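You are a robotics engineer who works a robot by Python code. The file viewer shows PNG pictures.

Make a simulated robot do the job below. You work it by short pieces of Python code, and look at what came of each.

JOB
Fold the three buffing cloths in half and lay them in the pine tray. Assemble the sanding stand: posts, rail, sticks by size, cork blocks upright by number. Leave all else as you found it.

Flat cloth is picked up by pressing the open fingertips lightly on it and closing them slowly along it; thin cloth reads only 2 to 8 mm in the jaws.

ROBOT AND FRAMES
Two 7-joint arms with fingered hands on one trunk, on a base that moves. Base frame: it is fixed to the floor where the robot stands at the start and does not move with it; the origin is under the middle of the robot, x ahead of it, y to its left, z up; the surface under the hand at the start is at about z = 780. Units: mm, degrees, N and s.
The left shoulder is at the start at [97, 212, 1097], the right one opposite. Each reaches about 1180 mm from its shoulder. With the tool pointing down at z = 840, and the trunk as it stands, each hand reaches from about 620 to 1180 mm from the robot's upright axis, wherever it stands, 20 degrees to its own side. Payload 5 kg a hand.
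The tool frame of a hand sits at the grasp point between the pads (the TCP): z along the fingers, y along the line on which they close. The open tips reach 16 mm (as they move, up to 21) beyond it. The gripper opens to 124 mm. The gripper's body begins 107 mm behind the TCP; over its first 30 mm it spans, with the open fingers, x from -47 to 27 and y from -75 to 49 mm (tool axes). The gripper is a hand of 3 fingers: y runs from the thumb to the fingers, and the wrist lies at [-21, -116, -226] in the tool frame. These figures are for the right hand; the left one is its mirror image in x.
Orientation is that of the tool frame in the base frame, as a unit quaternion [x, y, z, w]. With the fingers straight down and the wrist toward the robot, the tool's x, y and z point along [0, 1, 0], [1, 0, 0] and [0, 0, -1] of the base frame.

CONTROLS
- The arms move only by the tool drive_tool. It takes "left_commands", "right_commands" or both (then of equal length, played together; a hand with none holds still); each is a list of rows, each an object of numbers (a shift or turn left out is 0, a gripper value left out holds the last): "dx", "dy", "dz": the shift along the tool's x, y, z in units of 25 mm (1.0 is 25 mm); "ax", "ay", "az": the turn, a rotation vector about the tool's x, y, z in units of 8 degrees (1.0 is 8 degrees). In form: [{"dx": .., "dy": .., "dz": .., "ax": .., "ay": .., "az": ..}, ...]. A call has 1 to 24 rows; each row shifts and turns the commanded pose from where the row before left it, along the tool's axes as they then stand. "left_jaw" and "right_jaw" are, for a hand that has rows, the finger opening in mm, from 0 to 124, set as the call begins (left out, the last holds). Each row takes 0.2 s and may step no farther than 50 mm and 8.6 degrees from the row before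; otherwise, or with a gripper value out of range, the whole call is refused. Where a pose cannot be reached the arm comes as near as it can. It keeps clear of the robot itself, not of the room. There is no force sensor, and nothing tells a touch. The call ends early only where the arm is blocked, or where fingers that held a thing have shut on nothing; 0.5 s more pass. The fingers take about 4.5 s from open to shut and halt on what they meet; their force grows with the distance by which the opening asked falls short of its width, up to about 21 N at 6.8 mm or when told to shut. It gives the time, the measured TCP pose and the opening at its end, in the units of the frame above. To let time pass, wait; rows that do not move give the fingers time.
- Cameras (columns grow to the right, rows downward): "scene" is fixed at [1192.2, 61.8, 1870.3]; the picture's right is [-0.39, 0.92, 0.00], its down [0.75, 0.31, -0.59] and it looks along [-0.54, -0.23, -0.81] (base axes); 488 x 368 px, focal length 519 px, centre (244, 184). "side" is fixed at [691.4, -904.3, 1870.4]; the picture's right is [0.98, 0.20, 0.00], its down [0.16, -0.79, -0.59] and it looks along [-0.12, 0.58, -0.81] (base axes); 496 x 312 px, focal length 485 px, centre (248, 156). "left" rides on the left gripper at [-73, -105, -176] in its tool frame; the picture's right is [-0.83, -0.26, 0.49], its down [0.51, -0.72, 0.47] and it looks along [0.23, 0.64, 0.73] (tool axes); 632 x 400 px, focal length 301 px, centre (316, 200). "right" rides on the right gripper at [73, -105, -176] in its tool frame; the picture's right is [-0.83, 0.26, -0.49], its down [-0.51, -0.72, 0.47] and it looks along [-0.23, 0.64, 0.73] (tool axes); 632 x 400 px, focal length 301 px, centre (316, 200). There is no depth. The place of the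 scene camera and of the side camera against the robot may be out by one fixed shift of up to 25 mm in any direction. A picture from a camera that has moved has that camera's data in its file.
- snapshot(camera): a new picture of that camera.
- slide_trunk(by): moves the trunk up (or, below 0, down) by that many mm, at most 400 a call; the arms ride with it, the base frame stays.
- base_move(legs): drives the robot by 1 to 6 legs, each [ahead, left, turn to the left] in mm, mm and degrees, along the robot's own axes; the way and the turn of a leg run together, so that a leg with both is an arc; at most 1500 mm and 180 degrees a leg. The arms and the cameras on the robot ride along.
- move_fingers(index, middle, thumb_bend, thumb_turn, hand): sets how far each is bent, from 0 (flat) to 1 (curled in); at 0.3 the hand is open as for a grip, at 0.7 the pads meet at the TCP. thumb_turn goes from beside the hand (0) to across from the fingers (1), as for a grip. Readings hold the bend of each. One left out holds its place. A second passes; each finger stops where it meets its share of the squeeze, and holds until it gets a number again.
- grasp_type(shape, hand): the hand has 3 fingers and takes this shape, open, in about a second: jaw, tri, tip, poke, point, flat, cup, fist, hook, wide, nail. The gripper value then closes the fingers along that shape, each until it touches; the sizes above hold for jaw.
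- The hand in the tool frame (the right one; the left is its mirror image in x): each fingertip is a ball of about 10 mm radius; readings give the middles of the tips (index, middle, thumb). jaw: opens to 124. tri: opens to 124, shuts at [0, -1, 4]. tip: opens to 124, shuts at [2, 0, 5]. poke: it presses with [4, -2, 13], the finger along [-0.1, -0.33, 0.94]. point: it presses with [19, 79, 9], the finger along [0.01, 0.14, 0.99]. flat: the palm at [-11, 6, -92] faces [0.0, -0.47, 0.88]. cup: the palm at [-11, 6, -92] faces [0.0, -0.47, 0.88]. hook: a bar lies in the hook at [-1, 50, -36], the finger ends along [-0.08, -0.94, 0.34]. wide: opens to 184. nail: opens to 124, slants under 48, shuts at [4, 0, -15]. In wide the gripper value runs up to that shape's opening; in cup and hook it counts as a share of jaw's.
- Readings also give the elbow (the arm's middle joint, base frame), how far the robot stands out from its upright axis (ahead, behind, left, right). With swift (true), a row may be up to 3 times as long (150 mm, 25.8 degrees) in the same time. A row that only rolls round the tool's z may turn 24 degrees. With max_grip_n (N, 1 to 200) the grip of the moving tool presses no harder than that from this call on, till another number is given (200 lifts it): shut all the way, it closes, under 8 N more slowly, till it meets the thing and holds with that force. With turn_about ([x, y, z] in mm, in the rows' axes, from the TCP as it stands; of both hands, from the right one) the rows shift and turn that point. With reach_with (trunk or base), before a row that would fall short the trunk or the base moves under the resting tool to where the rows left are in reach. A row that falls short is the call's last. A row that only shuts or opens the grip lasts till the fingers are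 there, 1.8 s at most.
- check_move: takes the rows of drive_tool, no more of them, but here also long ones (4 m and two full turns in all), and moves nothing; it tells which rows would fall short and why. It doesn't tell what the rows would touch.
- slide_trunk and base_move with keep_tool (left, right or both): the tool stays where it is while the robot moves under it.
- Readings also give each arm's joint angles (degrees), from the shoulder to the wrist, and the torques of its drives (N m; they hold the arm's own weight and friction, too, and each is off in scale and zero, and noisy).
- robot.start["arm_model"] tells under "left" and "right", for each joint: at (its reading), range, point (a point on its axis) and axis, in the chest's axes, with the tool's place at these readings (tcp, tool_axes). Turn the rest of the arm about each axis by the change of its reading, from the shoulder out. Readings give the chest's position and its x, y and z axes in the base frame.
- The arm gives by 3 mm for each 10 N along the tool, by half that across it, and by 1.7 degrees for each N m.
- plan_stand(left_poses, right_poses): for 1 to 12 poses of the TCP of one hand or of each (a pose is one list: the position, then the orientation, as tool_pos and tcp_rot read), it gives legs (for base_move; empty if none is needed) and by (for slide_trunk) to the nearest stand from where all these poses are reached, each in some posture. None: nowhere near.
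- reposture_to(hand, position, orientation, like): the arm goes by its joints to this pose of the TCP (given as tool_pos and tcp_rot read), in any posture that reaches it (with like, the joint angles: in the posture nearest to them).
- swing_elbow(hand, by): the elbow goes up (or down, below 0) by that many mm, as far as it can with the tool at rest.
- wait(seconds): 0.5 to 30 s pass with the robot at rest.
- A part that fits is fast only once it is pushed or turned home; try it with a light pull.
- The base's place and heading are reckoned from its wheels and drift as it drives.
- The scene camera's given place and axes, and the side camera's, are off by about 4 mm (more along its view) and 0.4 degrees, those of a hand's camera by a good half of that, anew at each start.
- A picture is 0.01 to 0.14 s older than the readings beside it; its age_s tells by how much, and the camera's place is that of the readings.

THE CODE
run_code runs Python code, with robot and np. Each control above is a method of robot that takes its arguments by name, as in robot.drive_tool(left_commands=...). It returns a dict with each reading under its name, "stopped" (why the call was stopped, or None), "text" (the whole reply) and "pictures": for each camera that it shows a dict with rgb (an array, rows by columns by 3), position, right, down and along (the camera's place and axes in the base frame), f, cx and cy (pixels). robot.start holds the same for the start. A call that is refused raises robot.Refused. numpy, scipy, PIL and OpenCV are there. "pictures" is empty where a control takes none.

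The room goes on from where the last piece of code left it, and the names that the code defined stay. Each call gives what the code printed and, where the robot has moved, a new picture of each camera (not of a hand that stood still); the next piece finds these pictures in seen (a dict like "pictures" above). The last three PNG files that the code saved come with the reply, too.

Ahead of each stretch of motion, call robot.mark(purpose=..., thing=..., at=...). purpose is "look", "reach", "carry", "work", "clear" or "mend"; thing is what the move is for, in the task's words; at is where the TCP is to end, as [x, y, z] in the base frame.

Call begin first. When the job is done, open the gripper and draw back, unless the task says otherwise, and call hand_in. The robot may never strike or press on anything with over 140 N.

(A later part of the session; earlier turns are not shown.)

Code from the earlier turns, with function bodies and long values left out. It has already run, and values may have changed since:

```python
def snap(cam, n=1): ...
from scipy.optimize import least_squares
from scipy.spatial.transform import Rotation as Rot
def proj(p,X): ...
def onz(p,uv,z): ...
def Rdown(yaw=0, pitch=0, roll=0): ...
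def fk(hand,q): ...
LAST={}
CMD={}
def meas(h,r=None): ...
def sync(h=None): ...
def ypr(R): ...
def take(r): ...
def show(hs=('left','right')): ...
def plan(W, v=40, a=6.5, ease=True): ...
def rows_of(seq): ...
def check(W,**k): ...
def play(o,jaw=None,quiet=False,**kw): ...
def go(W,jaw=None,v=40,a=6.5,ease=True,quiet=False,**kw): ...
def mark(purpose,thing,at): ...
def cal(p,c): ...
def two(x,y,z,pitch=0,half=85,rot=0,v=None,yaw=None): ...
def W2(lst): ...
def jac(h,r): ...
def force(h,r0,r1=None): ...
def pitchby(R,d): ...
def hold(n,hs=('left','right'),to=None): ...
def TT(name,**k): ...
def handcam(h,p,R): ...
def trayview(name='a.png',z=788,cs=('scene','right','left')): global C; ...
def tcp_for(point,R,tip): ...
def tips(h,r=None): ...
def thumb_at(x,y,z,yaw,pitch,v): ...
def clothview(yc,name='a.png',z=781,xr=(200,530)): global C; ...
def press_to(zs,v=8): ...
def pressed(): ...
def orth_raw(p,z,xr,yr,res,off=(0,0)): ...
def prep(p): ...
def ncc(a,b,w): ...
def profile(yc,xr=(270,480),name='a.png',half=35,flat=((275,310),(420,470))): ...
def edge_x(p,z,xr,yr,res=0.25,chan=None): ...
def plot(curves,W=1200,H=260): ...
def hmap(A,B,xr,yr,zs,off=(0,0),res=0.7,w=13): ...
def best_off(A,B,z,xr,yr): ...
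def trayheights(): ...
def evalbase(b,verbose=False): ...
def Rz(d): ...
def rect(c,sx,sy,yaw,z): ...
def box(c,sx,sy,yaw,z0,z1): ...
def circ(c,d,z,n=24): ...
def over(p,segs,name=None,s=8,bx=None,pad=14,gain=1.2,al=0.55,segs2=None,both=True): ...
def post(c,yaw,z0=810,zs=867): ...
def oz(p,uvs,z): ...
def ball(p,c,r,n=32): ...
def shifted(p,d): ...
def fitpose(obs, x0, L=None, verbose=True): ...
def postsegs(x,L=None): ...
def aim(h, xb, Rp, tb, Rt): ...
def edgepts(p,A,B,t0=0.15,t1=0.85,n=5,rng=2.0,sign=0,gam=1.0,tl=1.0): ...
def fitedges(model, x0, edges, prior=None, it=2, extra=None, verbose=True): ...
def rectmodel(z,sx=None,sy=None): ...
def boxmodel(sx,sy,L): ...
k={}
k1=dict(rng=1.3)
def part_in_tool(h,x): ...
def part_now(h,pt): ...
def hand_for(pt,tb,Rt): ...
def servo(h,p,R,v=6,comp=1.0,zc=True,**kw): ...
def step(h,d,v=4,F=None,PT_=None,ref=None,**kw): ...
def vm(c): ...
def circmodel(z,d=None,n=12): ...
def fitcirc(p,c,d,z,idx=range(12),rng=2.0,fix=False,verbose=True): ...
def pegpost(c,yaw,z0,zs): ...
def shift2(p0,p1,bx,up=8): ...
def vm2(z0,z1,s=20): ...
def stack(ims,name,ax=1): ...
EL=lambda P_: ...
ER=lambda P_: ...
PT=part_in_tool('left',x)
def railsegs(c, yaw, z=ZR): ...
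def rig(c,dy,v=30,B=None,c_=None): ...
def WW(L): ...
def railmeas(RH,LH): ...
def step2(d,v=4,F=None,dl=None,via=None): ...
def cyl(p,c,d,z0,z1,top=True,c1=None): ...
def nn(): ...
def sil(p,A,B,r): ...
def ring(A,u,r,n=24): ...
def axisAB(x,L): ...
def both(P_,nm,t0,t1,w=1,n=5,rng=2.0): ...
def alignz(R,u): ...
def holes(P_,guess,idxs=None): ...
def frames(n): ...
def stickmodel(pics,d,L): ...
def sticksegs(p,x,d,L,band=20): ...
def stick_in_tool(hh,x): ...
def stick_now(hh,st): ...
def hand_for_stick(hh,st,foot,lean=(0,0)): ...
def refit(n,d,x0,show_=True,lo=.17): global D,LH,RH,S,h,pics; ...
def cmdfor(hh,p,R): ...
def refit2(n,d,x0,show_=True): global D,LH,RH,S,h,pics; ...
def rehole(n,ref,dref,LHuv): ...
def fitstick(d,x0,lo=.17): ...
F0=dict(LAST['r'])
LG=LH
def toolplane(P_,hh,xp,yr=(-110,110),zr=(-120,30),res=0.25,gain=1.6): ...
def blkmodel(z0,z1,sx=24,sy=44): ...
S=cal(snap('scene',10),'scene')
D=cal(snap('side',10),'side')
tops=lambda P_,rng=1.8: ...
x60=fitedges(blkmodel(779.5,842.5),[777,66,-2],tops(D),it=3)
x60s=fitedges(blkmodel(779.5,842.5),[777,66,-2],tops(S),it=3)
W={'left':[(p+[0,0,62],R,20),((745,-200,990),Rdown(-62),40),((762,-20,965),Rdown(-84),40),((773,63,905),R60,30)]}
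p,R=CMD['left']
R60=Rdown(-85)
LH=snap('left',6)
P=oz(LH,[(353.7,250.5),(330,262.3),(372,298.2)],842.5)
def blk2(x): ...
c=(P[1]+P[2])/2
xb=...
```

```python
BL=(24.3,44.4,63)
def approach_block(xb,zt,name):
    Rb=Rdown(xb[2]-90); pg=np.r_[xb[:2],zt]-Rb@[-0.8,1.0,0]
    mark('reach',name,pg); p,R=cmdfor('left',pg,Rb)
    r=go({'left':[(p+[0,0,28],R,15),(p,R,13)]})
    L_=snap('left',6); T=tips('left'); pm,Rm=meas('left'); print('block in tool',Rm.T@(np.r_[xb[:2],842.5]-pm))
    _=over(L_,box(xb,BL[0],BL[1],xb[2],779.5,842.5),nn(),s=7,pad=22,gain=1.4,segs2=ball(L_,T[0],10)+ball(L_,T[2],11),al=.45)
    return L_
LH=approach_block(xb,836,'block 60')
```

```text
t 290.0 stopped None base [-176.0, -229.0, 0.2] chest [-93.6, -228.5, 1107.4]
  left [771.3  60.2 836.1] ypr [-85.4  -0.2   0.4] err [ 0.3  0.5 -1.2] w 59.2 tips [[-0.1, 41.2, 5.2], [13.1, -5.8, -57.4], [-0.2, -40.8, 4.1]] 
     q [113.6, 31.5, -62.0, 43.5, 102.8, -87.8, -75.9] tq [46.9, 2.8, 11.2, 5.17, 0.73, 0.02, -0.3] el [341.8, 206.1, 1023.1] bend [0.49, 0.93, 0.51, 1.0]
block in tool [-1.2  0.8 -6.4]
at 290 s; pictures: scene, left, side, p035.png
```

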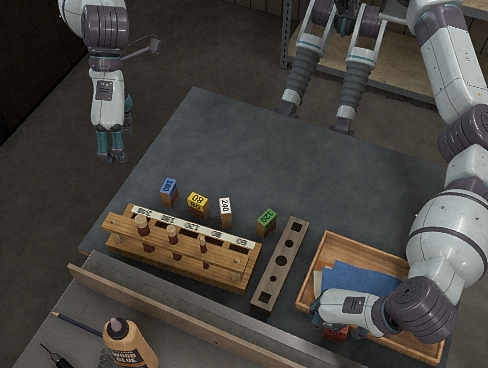

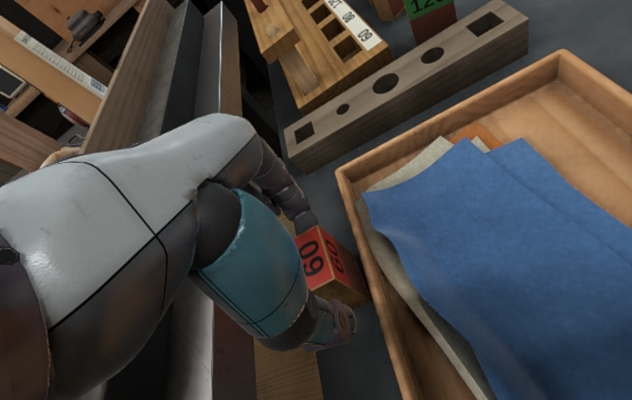

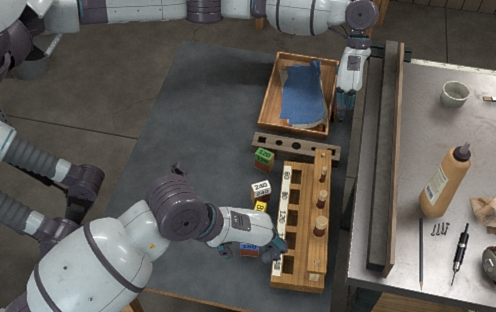

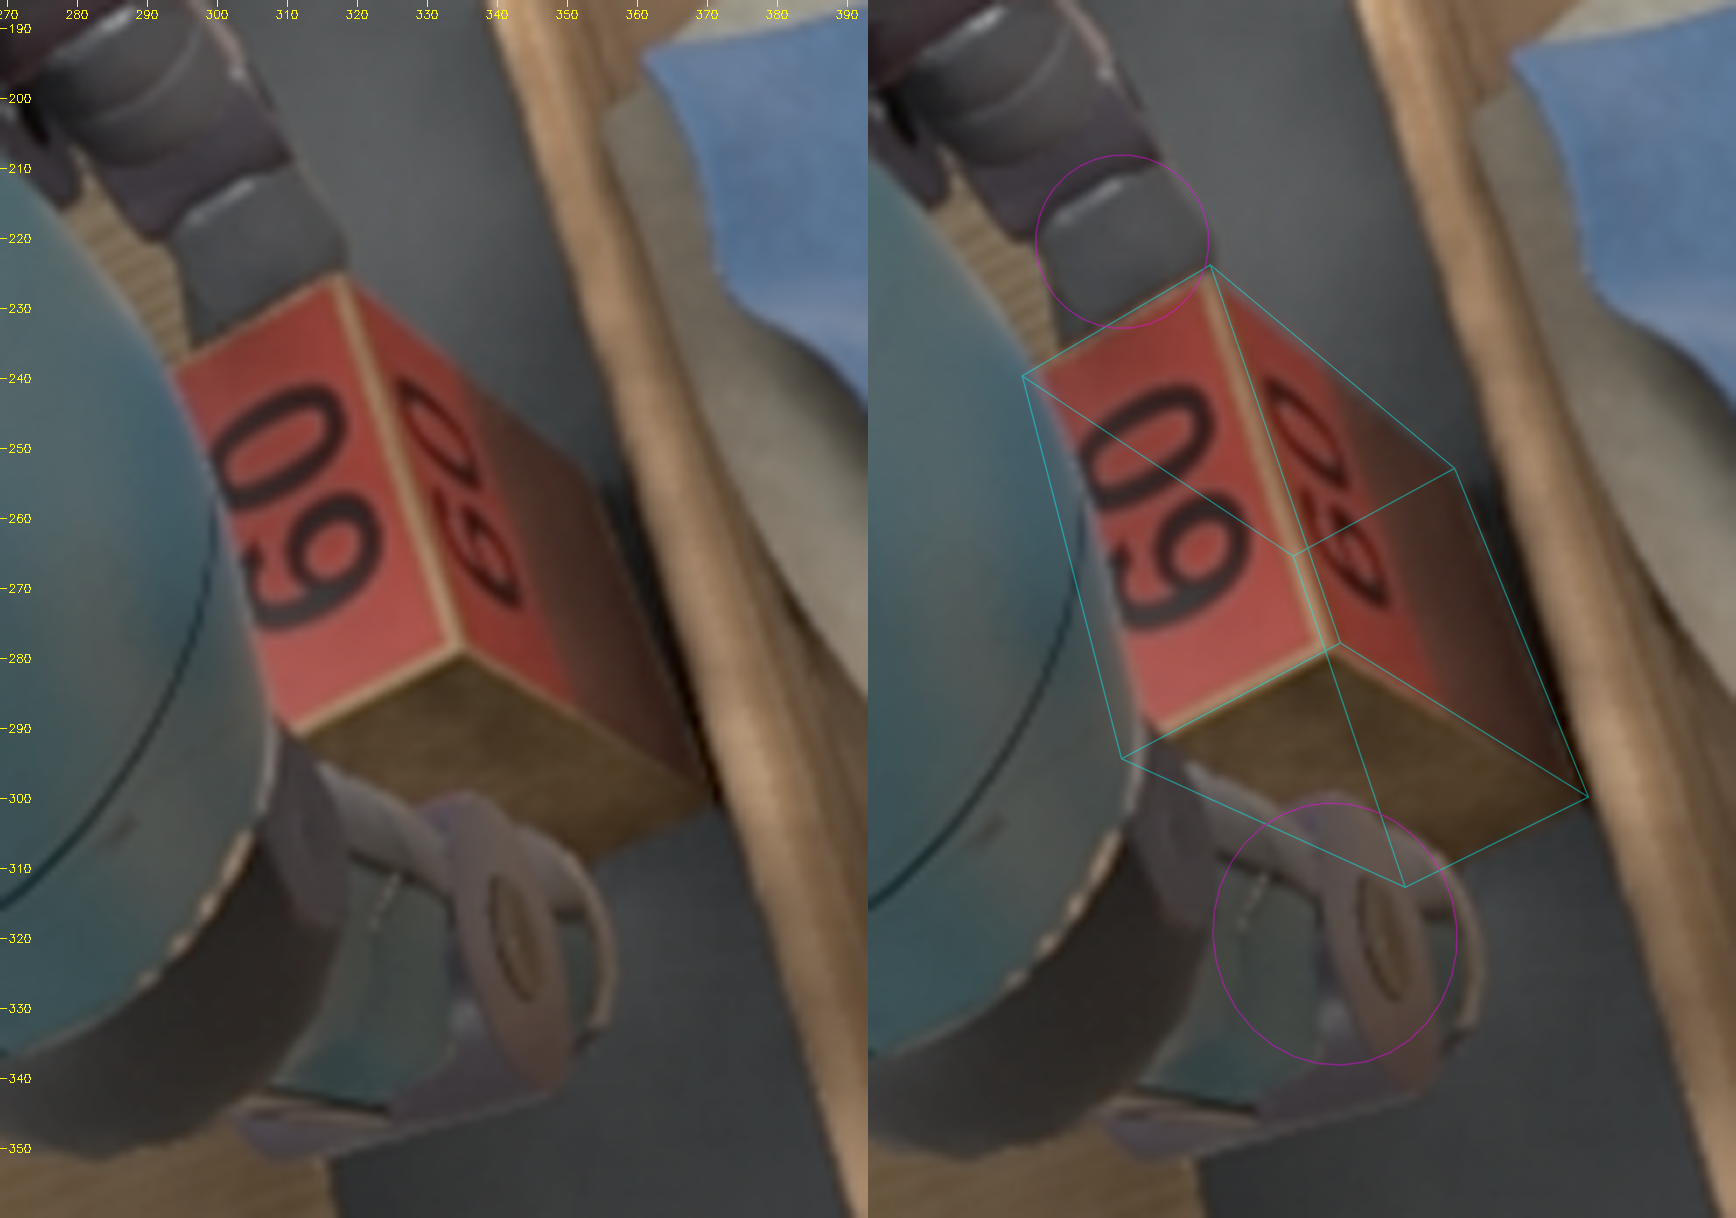

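```python
def lift_block(jaw=35,up=25):
    global LG,F0
    F0=dict(LAST['r'])
    r=play(hold(5,('left',)),jaw=jaw); LG=snap('left',4); ok=(38<r['left_width']<47) and not r['stopped']
    return ok
def held():
    L_=snap('left',4); sh=shift2(LG,L_,(303,236,336,284)); print('label shift in hand',sh,LAST['r']['left_width'],LAST['r']['left_fingertips']); return np.linalg.norm(sh[0])<4 and not LAST['r']['stopped']
RS=Rdown(3.4-90)
if lift_block():
    mark('carry','block 60',[681,-197.5,890]); p,R=CMD['left']
    r=go({'left':[(p+[0,0,28],R,10)]},quiet=True)
    if held():
        r=go({'left':[(p+[-4,-4,70],R,22),((700,-35,918),RS,32),((680,-130,912),RS,30),((681,-197.5,890),RS,22)]}); held()
LH=snap('left',6); RH=snap('right',6); S=cal(snap('scene',10),'scene'); D=cal(snap('side',10),'side')
p,R=meas('left'); c=p+R@[-1,.8,0]
SL=(26,46)
_=over(LH,box(c,BL[0],BL[1],3.4,p[2]-56.6,p[2]+6.4),nn(),s=7,pad=16,gain=1.4,segs2=rect((680.5,-198.5),26,46,3.4,810.5),al=.45)
```

```text
t 292.1 stopped None base [-176.0, -229.0, 0.2] chest [-93.6, -228.5, 1107.4]
  left [771.2  60.3 835.7] ypr [-85.4  -0.2   0.4] err [ 0.2  0.6 -1.6] w 37.7 tips [[-1.1, 29.4, 5.8], [12.9, -2.6, -71.0], [-0.2, -29.8, 4.4]] 
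     q [113.6, 31.5, -62.0, 43.5, 102.8, -87.8, -75.9] tq [48.47, 3.9, 11.91, 6.28, 0.84, -0.02, -0.35] el [341.8, 206.1, 1023.1] bend [0.57, 1.0, 0.58, 1.0]
at 292 s; pictures: scene, left, side
```

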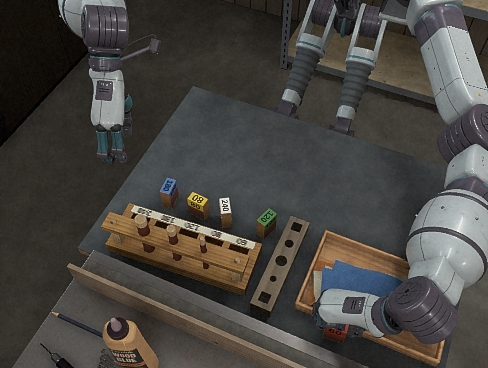

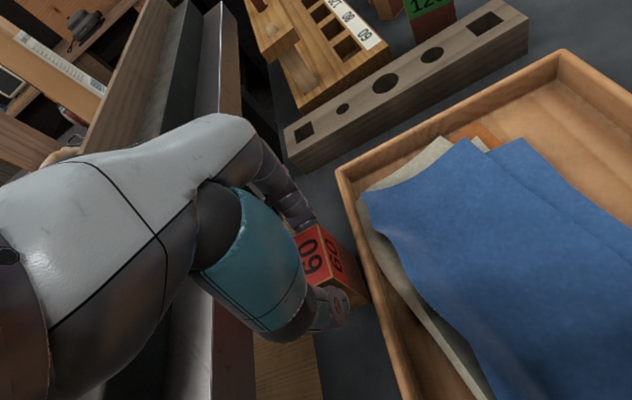

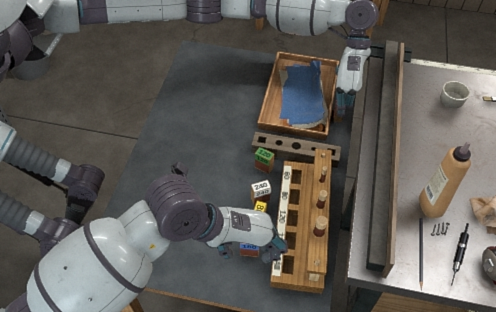

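```python
mark('carry','block 60',[681,-197.5,890]); p,R=CMD['left']
r=go({'left':[(p+[0,0,28],R,10)]},quiet=True)
if held():
    r=go({'left':[(p+[-4,-4,70],R,22),((700,-35,918),RS,32),((680,-130,912),RS,30),((681,-197.5,890),RS,22)]}); held()
LH=snap('left',6); RH=snap('right',6); S=cal(snap('scene',10),'scene'); D=cal(snap('side',10),'side')
p,R=meas('left'); c=p+R@[-1,.8,0]
_=over(LH,box(c,BL[0],BL[1],3.4,p[2]-56.3,p[2]+6.7),nn(),s=7,pad=16,gain=1.4,segs2=rect((680.5,-198.5),26,46,3.4,810.5),al=.45)
_=over(RH,box(c+[6,-2,0],BL[0],BL[1],3.4,p[2]-56.3,p[2]+6.7),nn(),s=7,pad=16,gain=1.4,segs2=rect((686,-200.5),26,46,3.4,810.5),al=.45)
```

```text
label shift in hand (array([-0.1, -0.2]), 0.99) 38.9 [[-1.1, 29.4, 5.8], [12.9, -2.6, -71.0], [-0.3, -30.7, 3.1]]
t 296.9 stopped None base [-176.0, -229.0, 0.2] chest [-93.5, -228.6, 1107.1]
  left [ 680.9 -197.7  888.3] ypr [-86.3  -0.   -0.2] err [-0.1 -0.2 -1.7] w 38.9 tips [[-1.0, 27.9, 4.6], [12.9, -2.6, -71.0], [0.0, -29.8, 3.9]] 
     q [112.6, 28.2, -64.8, 74.7, 99.1, -77.8, -43.8] tq [45.67, 0.03, 17.5, 5.09, 0.65, 0.74, -0.29] el [352.0, 180.1, 1012.1] bend [0.57, 1.0, 0.58, 1.0]
label shift in hand (array([0.4, 0.1]), 0.97) 38.9 [[-1.0, 27.9, 4.6], [12.9, -2.6, -71.0], [0.0, -29.8, 3.9]]
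at 297 s; pictures: scene, left, side, p037.png, p038.png
```

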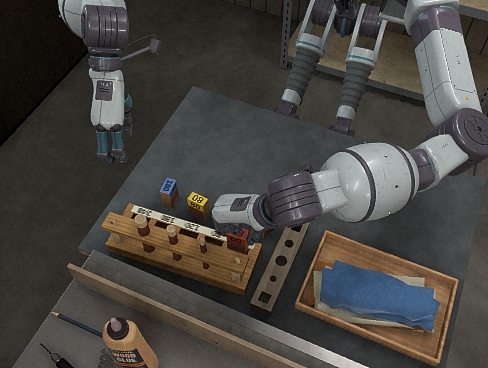

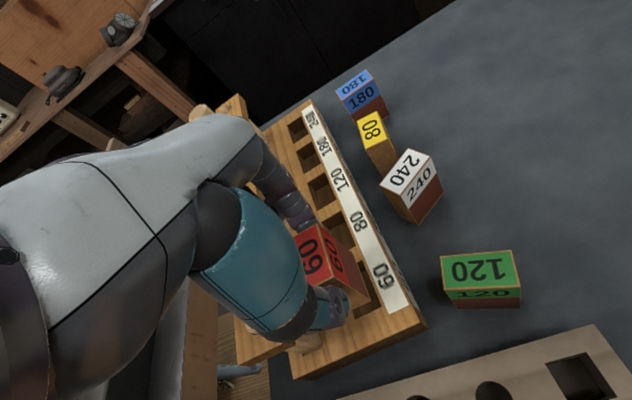

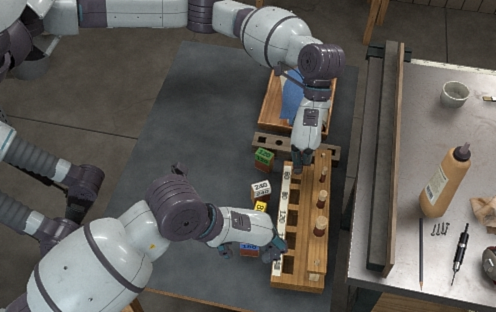

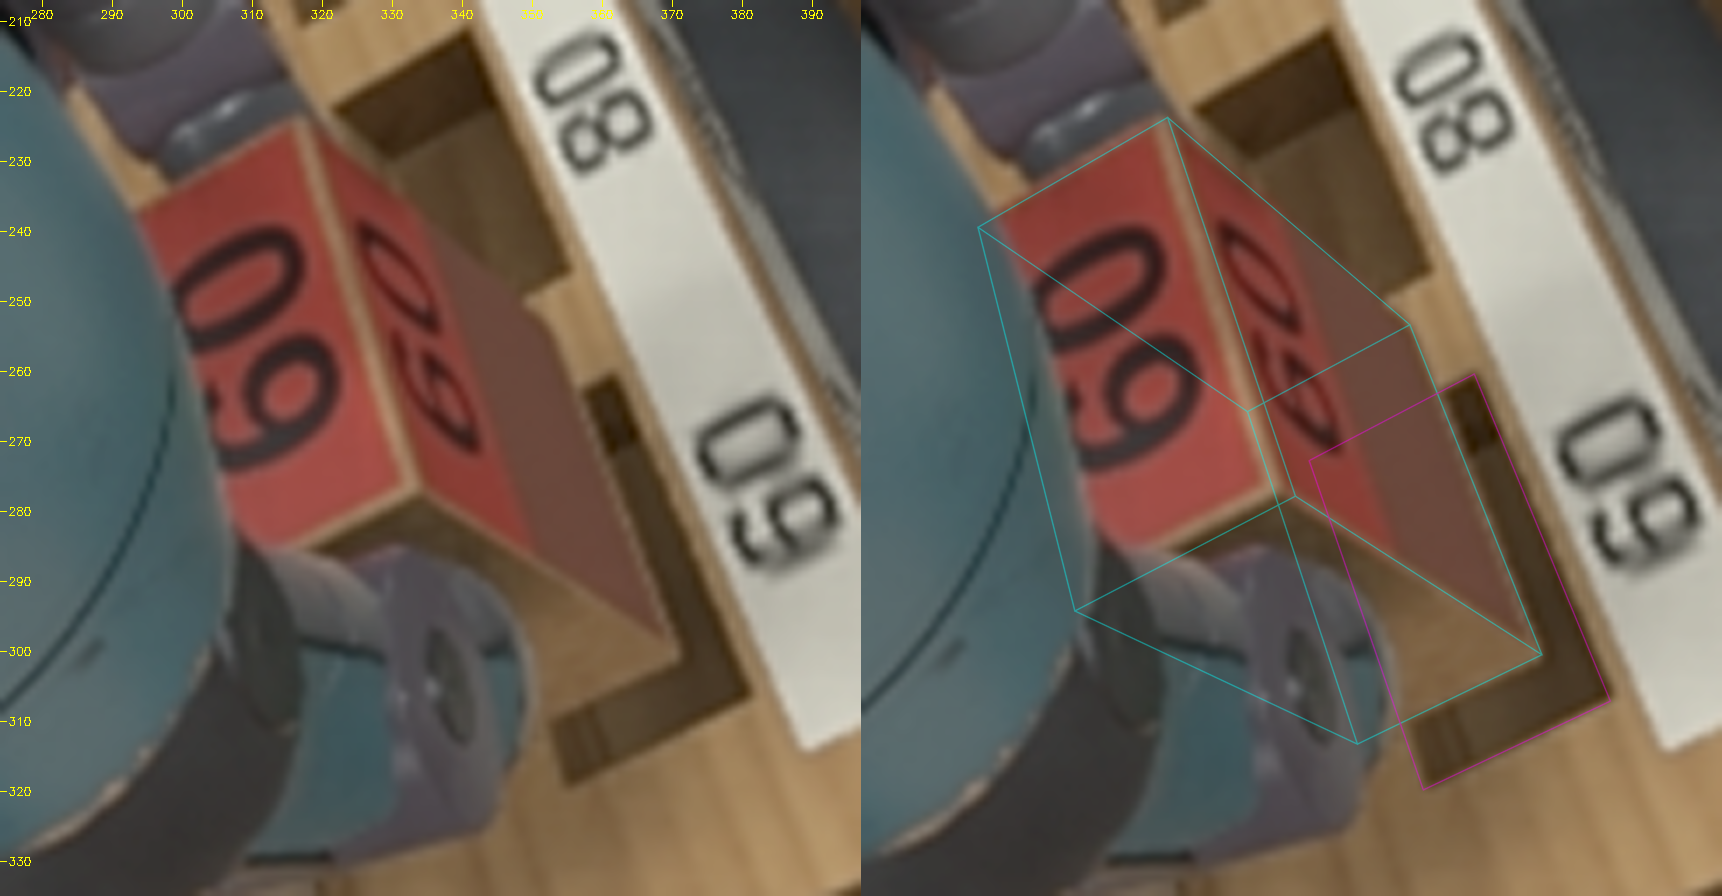

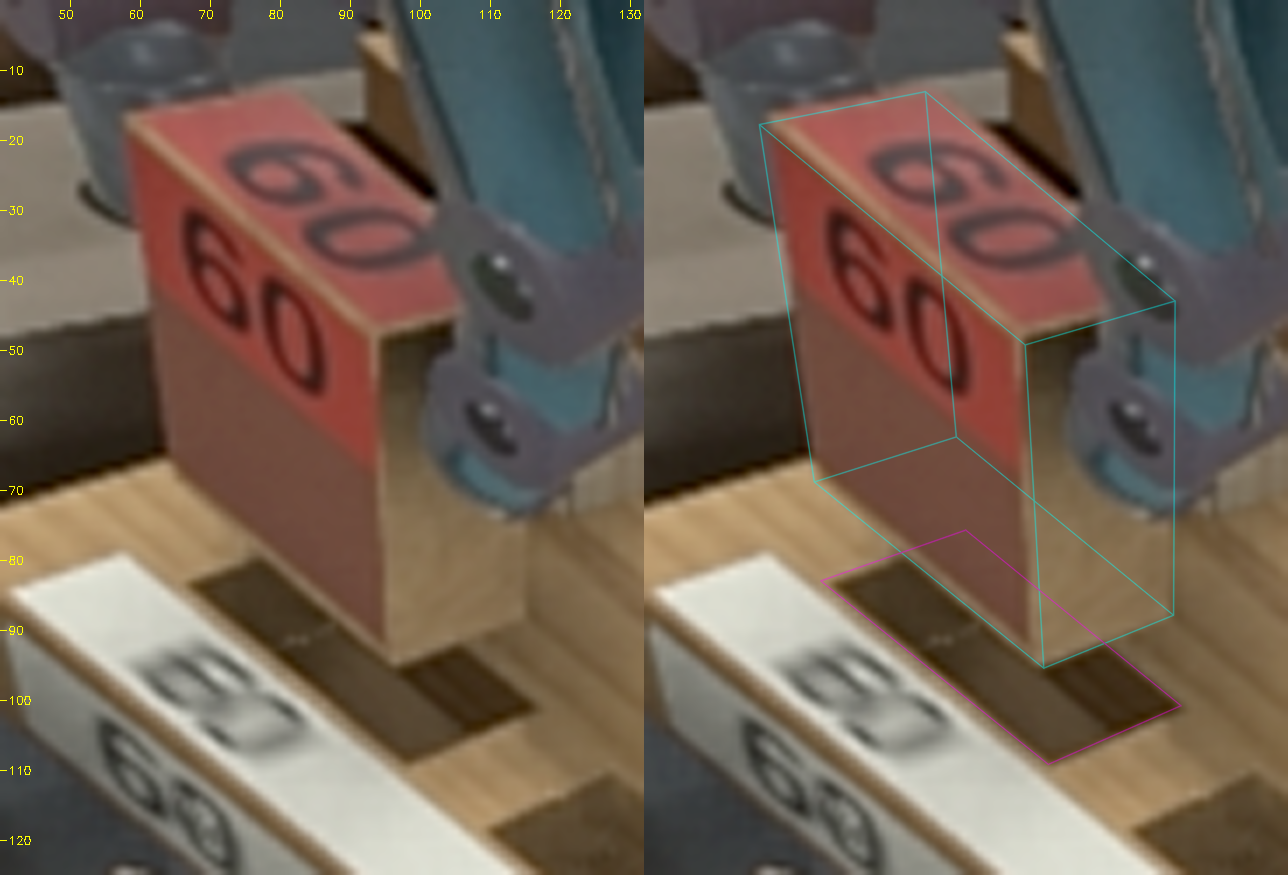

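```python
def slotfit(P_,c,edges,size=None):
    if size is None: return fitedges(rectmodel(810.5),[c[0],c[1],3.4,26,46],[(P_,e,kw,1) for e,kw in edges],it=3)
    return fitedges(rectmodel(810.5,*size),[c[0],c[1],3.4],[(P_,e,kw,1) for e,kw in edges],it=3,prior=[5,5,1])
sL=slotfit(LH,(680.5,-198.5),[('-x',k,1)[:2],('+y',k),('-y',dict(t0=.04,t1=.18,n=2,tl=.5)),('+x',dict(t0=.85,t1=.96,n=2,tl=.5))])
sR=slotfit(RH,(686,-200.5),[('-x',k),('-y',k),('+y',dict(t0=.6,t1=.9,n=3)),('+x',dict(t0=.06,t1=.25,n=3))])
def blockfit(x0,Rt_=None,extra=[]):
    E=[(LH,'b-x',dict(t0=.08,t1=.7,rng=1.6),1),(LH,'b+y',dict(t0=.35,t1=.9,rng=1.6),1),(LH,'t-y',dict(t0=.1,t1=.7,rng=1.5),.7),(LH,'t+y',dict(t0=.45,t1=.9,rng=1.2),.7),(LH,'v--',dict(t0=.05,t1=.9,rng=1.5),.5)]
    if Rt_ is not None: E+=[(Rt_,'b-x',dict(t0=.45,t1=.9,rng=1.8),1),(Rt_,'b-y',dict(t0=.1,t1=.5,rng=1.8),1),(Rt_,'v-+',dict(t0=.1,t1=.7,rng=1.8),.7),(Rt_,'t-y',dict(t0=.1,t1=.45,rng=1.5),.7)]
    return fitedges(boxmodel(*BL),x0,E+extra,prior=[3,3,1.5 if Rt_ is not None else .3,2,2,3],it=3)
def blocksegs(x):
    Rp=Rot.from_rotvec(np.radians(x[3:6])).as_matrix(); return [(x[:3]+Rp@a,x[:3]+Rp@b) for a,b in box((0,0),BL[0],BL[1],0,0,BL[2])]
Rt_=shifted(RH,np.r_[sL[:2]-sR[:2],0])
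x=blockfit(np.r_[c[:2],p[2]-56.3,0,0,3.4],Rt_); print('offset',x[:3]-np.r_[sL[:2],810.5],'yaw diff',x[5]-sL[2])
stack([over(P_,blocksegs(x),s=7,pad=14,gain=1.4,segs2=rect(sL,sL[3],sL[4],sL[2],810.5),al=.45,both=False) for P_ in (LH,Rt_)],nn())
```

```text
[679.84, -198.6, 3.86, 26.1, 46.25] | -x:5 0.00/0.09 +y:5 0.00/0.08 -y:2 0.00/0.01 +x:2 -0.00/0.26
[685.14, -201.39, 2.98, 27.97, 45.7] | -x:4 -0.25/0.67 -y:5 0.00/0.07 +y:3 0.00/0.13 +x:3 -0.00/0.06
[679.02, -198.1, 833.22, 0.57, 2.93, 2.62] | b-x:5 0.22/0.05 b+y:5 0.43/0.14 t-y:5 0.20/0.18 t+y:4 -0.34/0.33 v--:4 0.09/0.52 b-x:5 -0.16/0.04 b-y:5 0.40/0.06 v-+:5 0.48/0.47 t-y:5 -0.66/0.17
offset [-0.8  0.5 22.7] yaw diff -1.245970850023114
at 297 s; pictures: p039.png
```

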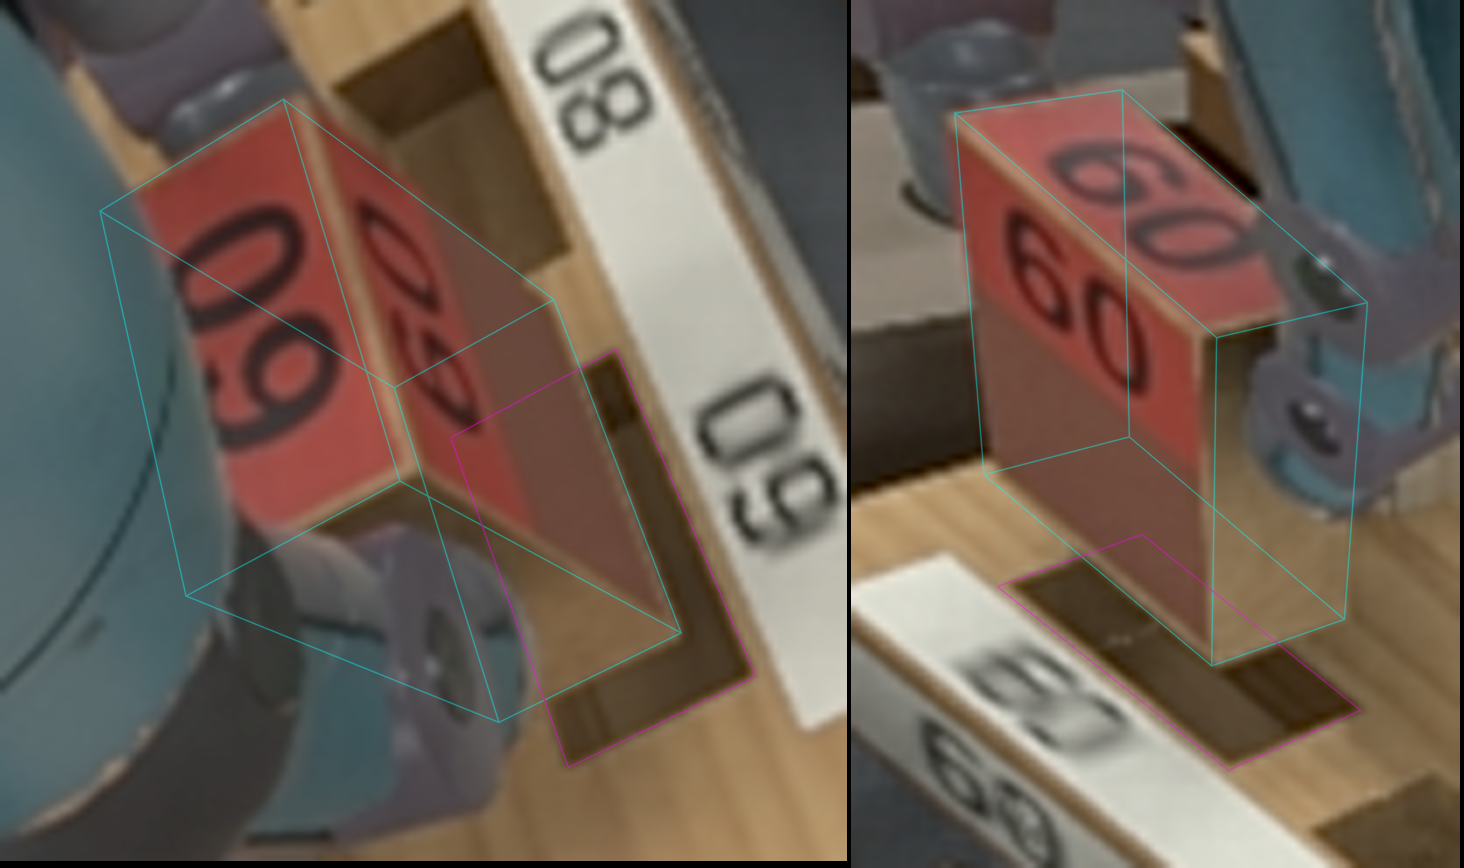

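```python
SZ=(26.1,46.2)
P=oz(RH,[(67,83.3),(98.5,109.2),(116.5,101)],810.5); c_=(P[0]+P[2])/2
sR=slotfit(RH,c_,[('-x',dict(rng=1.0,sign=0)),('-y',k),('+y',dict(t0=.6,t1=.9,n=3)),('+x',dict(t0=.06,t1=.25,n=3))],SZ)
Rt_=shifted(RH,np.r_[sL[:2]-sR[:2],0])
def cornerfit(obs,x0,zprior=None):
    def f(x):
        Rp=Rot.from_rotvec(np.radians(x[3:6])).as_matrix()
        r=[(proj(P_,x[:3]+Rp@(np.array(loc)*[BL[0]/2,BL[1]/2,BL[2]]))-np.array(uv)) for P_,loc,uv in obs]
        return np.r_[np.concatenate(r),(x[2]-x0[2])*(0.01 if zprior is None else zprior)]
    r=least_squares(f,x0); print(r.x.round(2),'res',r.fun.round(1)); return r.x
obs=[(LH,(-1,-1,1),(317.3,223.3)),(LH,(-1,1,1),(333.8,277.3)),(LH,(-1,1,0),(371.5,301)),(LH,(-1,-1,0),(352,252.8)),
     (Rt_,(-1,1,1),(57.7,16.7)),(Rt_,(-1,-1,1),(94.3,48.3)),(Rt_,(-1,-1,0),(96.5,95.2)),(Rt_,(-1,1,0),(64.8,68)),(Rt_,(1,-1,0),(115.3,87.5))]
x=cornerfit(obs,np.r_[c[:2],p[2]-56.3,0,0,3.4]); print('offset',x[:3]-np.r_[sL[:2],810.5],'yaw diff',x[5]-sL[2])
stack([over(P_,blocksegs(x),s=7,pad=14,gain=1.4,segs2=rect(sL,sL[3],sL[4],sL[2],810.5),al=.45,both=False) for P_ in (LH,Rt_)],nn())
```

```text
[[672.8, -179.4], [675.0, -224.6], [699.9, -222.8]] mean [ 682.6 -208.9]
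[686.02, -201.29, 3.47] | -x:2 -0.07/0.03 -y:5 -0.13/0.07 +y:3 -0.25/0.08 +x:3 -0.05/0.04
[ 679.5 -198.3  833.4    0.3    0.6    2.4] res [-0.2 -0.3  0.4  0.4 -0.7 -0.3  0.7  0.1 -0.2 -0.2  0.5  0.2  0.2 -0.3 -0.4 -0.2  0.3  0.2  0. ]
offset [-0.3  0.3 22.9] yaw diff -1.433655270746916
at 297 s; pictures: p040.png
```

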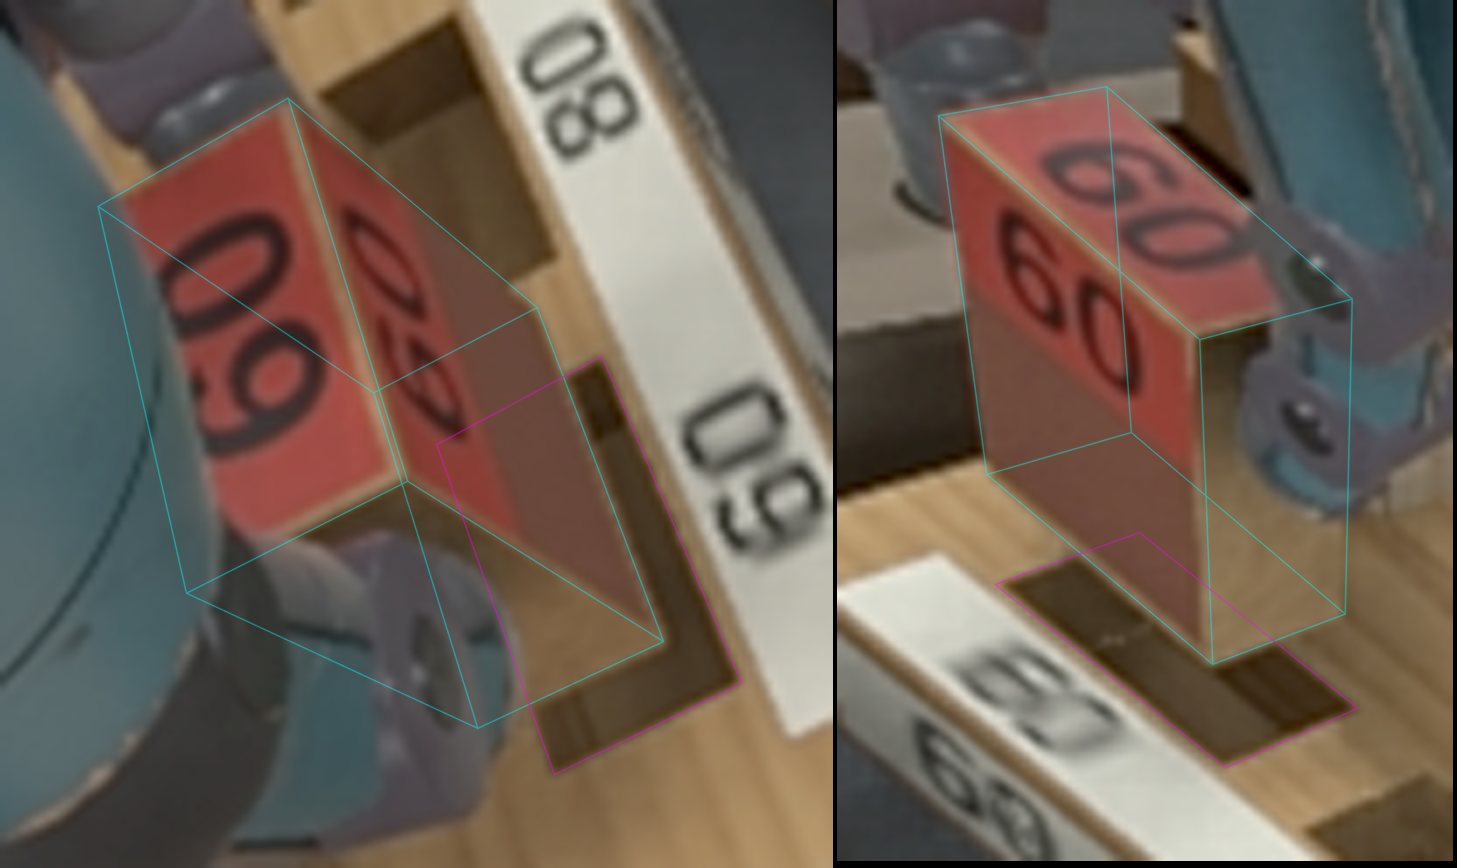

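```python
def insert_block(x,sL,name,depth):
    global PT,F0
    PT=part_in_tool('left',x); F0=dict(LAST['r']); tgt=np.r_[sL[:2],810.5]
    p,R=cmdfor('left',*hand_for(PT,tgt+[0,0,2],Rz(sL[2]-0.1)))
    mark('carry',name,p+[0,0,-2-depth])
    r=go({'left':[(p,R,8)]},quiet=True); xn=part_now('left',PT); d=xn[:3]-tgt; print('at rim',d,xn[3:])
    p,R=CMD['left']; c=np.r_[np.where(abs(d[:2])>0.35,-d[:2],0),0]
    r=go({'left':[(p+c+[0,0,-1],R,2.5),(p+c+[0,0,-d[2]-depth],R,4)]},quiet=True); xn=part_now('left',PT); e=meas('left')[0]-CMD['left'][0]
    print('in',xn[:3]-tgt,xn[3:],'err',e,'F',force('left',F0)); ok=held()
    L_=snap('left',6); R_=shifted(snap('right',6),np.r_[sL[:2]-sR[:2],0])
    stack([over(P_,blocksegs(xn),s=7,pad=14,gain=1.4,segs2=rect(sL,*SZ,sL[2],810.5),al=.35,both=False) for P_ in (L_,R_)],nn())
    return ok,e
ok,e=insert_block(x,sL,'block 60',12)
```

```text
at rim [0.7 0.8 2.3] [-0.  -0.3  3.5]
in [ -0.   -0.6 -11.6] [-0.  -0.3  3.5] err [ 0.3  0.  -1.1] F [-0.6  0.   0.1]
label shift in hand (array([0.4, 0.1]), 0.94) 38.9 [[-1.0, 27.9, 4.6], [12.9, -2.6, -71.0], [0.0, -29.8, 3.9]]
at 300 s; pictures: scene, left, side, p041.png
```

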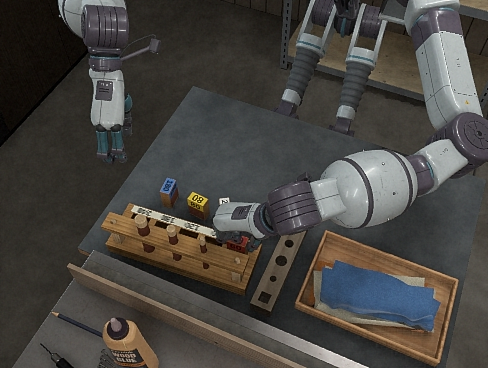

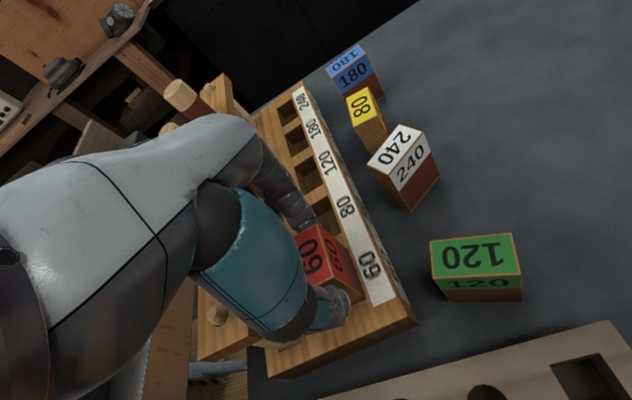

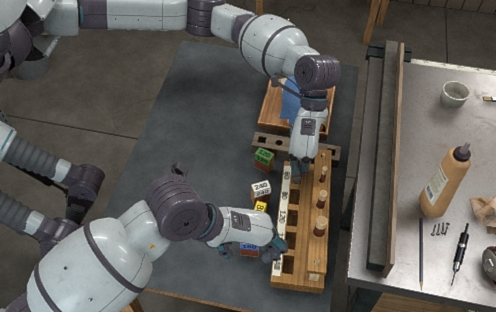

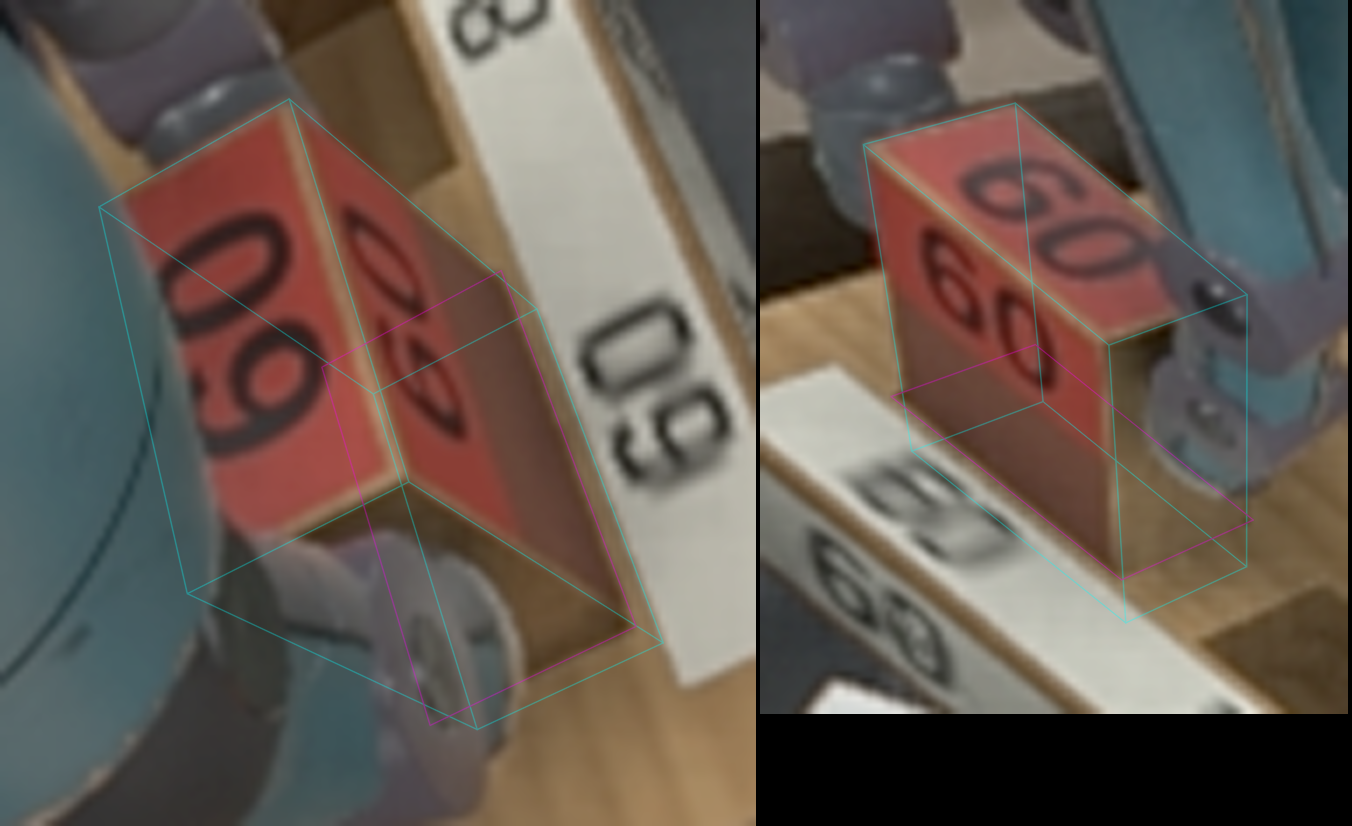

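```python
e=step('left',[0,0,-7],4,F0); print(part_now('left',PT)[:3]-np.r_[sL[:2],810.5]); ok=held()
if e[2]<0 and ok:
    e=step('left',[0,0,-5],3,F0); print(part_now('left',PT)[:3]-np.r_[sL[:2],810.5]); ok=held()
```

```text
t 300.7 cmd z 847.9 pos [ 680.4 -198.3  846.7] err [ 0.3  0.  -1.2] F [-0.2 -0.2  1.3] w 38.9 [[-1.0, 27.9, 4.6], [12.9, -2.6, -71.0], [0.1, -30.2, 3.3]] 
[ -0.   -0.6 -18.7]
label shift in hand (array([-0.4,  0.5]), 0.94) 38.9 [[-1.0, 27.9, 4.6], [12.9, -2.6, -71.0], [0.1, -30.2, 3.3]]
t 301.6 cmd z 842.9 pos [ 680.3 -198.2  846.2] err [0.2 0.1 3.3] F [0.3 0.5 8.1] w 38.9 [[-1.0, 27.9, 4.6], [12.9, -2.6, -71.0], [0.9, -29.6, 2.8]] 
[  0.   -0.6 -19.2]
label shift in hand (array([-1. ,  0.5]), 0.94) 38.9 [[-1.0, 27.9, 4.6], [12.9, -2.6, -71.0], [0.9, -29.6, 2.8]]
at 302 s; pictures: scene, left, side
```

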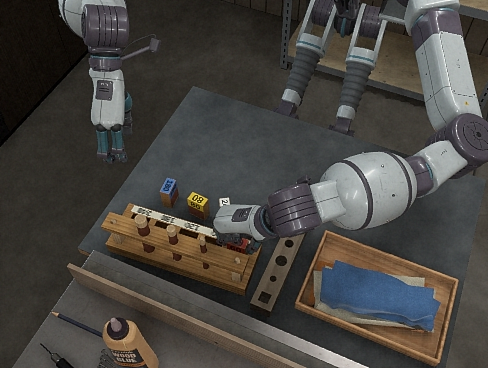

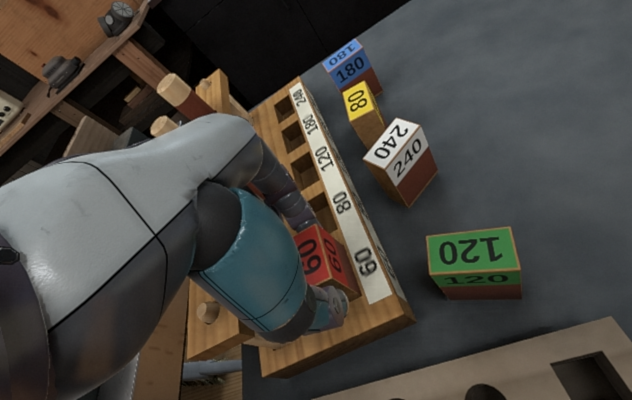

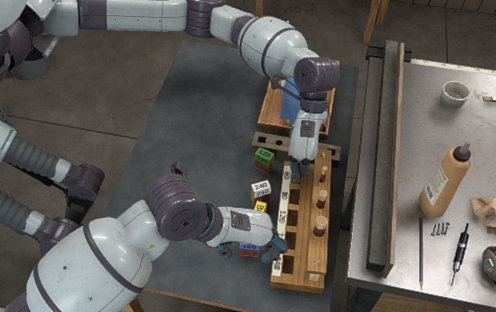

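```python
LH=snap('left',6)
def findblock(P_,c,yaw,zt=843.3,rng=2.5,edges=('t-x','t+x','t-y','t+y')):
    return fitedges(blkmodel(779.5,zt,BL[0],BL[1]),[c[0],c[1],yaw],[(P_,e,dict(rng=rng),1) for e in edges],it=3,prior=[10,10,10])
c80=onz(LH,(359.5,97.5),843.3); print(c80)
mark('clear','block 60',[680,-198,895])
p,R=CMD['left']
r=play(hold(3,('left',),to={'left':(p+[0,0,4.5],R)}),jaw=62,quiet=True)
R80=Rdown(-96); mark('reach','block 80',[c80[0]+1,c80[1]+1,895])
r=go({'left':[(p+[0,0,42],R,18),((640,-265,905),Rdown(-91),32),((c80[0]+1,c80[1]+1,895),R80,26)]})
LH=snap('left',6)
xb=findblock(LH,c80,-6,rng=3.5,edges=('t-x','t-y','t+y','t+x'))
_=over(LH,box(xb,BL[0],BL[1],xb[2],780.3,843.3),nn(),s=7,pad=14,gain=1.2,al=.45)
```

```text
[ 602.6 -337.2  843.3]
t 305.4 stopped None base [-176.0, -228.9, 0.2] chest [-93.8, -228.6, 1107.4]
  left [ 603.8 -336.3  893.9] ypr [-95.6  -0.2  -0.1] err [ 0.2 -0.1 -1.1] w 61.8 tips [[0.2, 40.0, 5.1], [12.9, -4.7, -56.6], [0.1, -42.3, 3.8]] 
     q [113.3, 20.3, -67.9, 81.6, 98.0, -76.3, -38.0] tq [44.18, -1.84, 17.51, 4.03, 0.53, 0.94, -0.35] el [375.9, 116.9, 1011.0] bend [0.5, 0.93, 0.5, 1.0]
[604.21, -338.26, -5.99] | t-x:4 -0.78/0.21 t-y:0 9.00/9.00 t+y:1 -0.00/0.00 t+x:5 -0.65/0.57
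at 305 s; pictures: scene, left, side, p042.png
```

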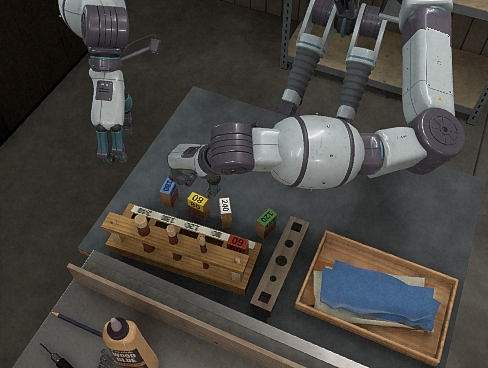

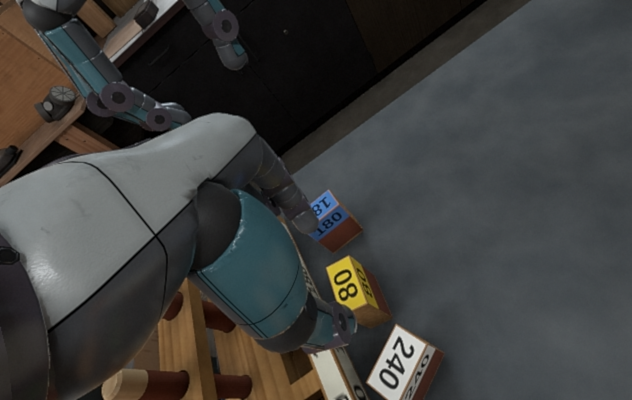

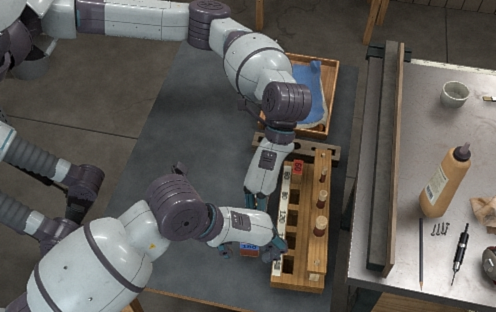

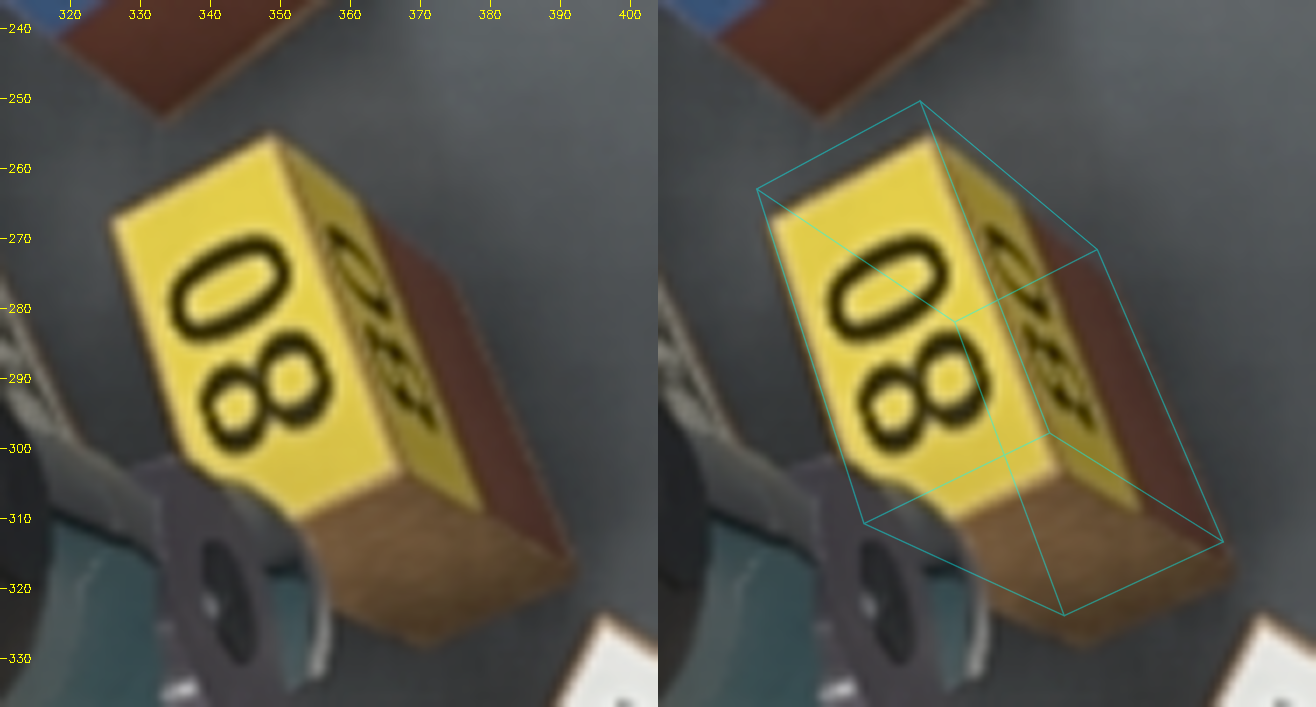

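```python
def standfit(obs,x0,zfree=True):
    def f(x):
        r=[(proj(P_,np.r_[x[:2],x[3]-BL[2]]+Rz(x[2])@(np.array(loc)*[BL[0]/2,BL[1]/2,BL[2]]))-np.array(uv)) for P_,loc,uv in obs]
        return np.r_[np.concatenate(r),(x[3]-843.3)*0.5]
    r=least_squares(f,np.r_[x0,843.3]); print(r.x.round(2),'res',r.fun.round(1)); return r.x
xb=standfit([(LH,(-1,-1,1),(349,254.7)),(LH,(1,-1,1),(325.5,266.8)),(LH,(-1,1,1),(368,303.3)),(LH,(-1,1,0),(392.7,318)),(LH,(1,1,0),(370.5,329)),(LH,(-1,-1,0),(375,276))],[603,-334,-6])
P=oz(LH,[(396.3,323.5),(366,382),(429,344)],843.3)
Rb=Rdown(xb[2]-90)
for w in (54,62):
    th=np.r_[xb[:2],0]-Rb@[-0.8,1,0]+Rb@[0,-(w/2+11),0]; d=(P[1]-P[0])[:2]; d/=np.linalg.norm(d); print(w,'thumb centre to block 240 face',abs(np.cross(d,(th-P[0])[:2])))
```

```text
[ 604.5 -333.6   -6.   843.6] res [ 0.3 -0.   0.1  0.5  0.2  0.1  0.3  0.2 -0.6 -0.3 -0.4 -0.5  0.1]
[[583.2, -287.6], [621.4, -265.4], [570.7, -266.4]] mean [ 591.8 -273.2]
54 thumb centre to block 240 face 19.438575337390997
62 thumb centre to block 240 face 16.208718321488625
at 305 s; pictures: none, as the robot has not moved
```

```python
def approach_block(xb,name,jaw=None,flip=False):
    Rb=Rdown(xb[2]-90); pg=np.r_[xb[:2],xb[3]-0.4]-Rb@[-0.8,0.8,0]
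    mark('reach',name,pg); p,R=cmdfor('left',pg,Rb)
    r=go({'left':[(p+[0,0,24],R,15),(p,R,12)]},jaw=jaw)
    L_=snap('left',6); T=tips('left'); pm,Rm=meas('left'); print('block top in tool',Rm.T@(np.r_[xb[:2],xb[3]]-pm))
    _=over(L_,box(xb,BL[0],BL[1],xb[2],xb[3]-63,xb[3]),nn(),s=7,pad=16,gain=1.2,segs2=ball(L_,T[0],10)+ball(L_,T[2],11),al=.45)
    return L_
LH=approach_block(xb,'block 80',jaw=55)
```

```text
t 307.0 stopped None base [-176.0, -229.0, 0.2] chest [-93.8, -228.7, 1107.4]
  left [ 605.5 -333.3  843. ] ypr [-96.1   0.2   0.1] err [ 0.3 -0.5 -1.3] w 54.8 tips [[-0.4, 36.7, 4.8], [12.9, -4.7, -56.6], [0.1, -37.7, 3.9]] 
     q [109.5, 20.6, -68.2, 81.4, 96.0, -74.1, -40.9] tq [44.15, -1.25, 18.02, 5.12, 0.5, 0.7, -0.26] el [368.3, 119.9, 980.0] bend [0.52, 0.93, 0.52, 1.0]
block top in tool [-1.   0.4 -0.6]
at 307 s; pictures: scene, left, side, p043.png
```

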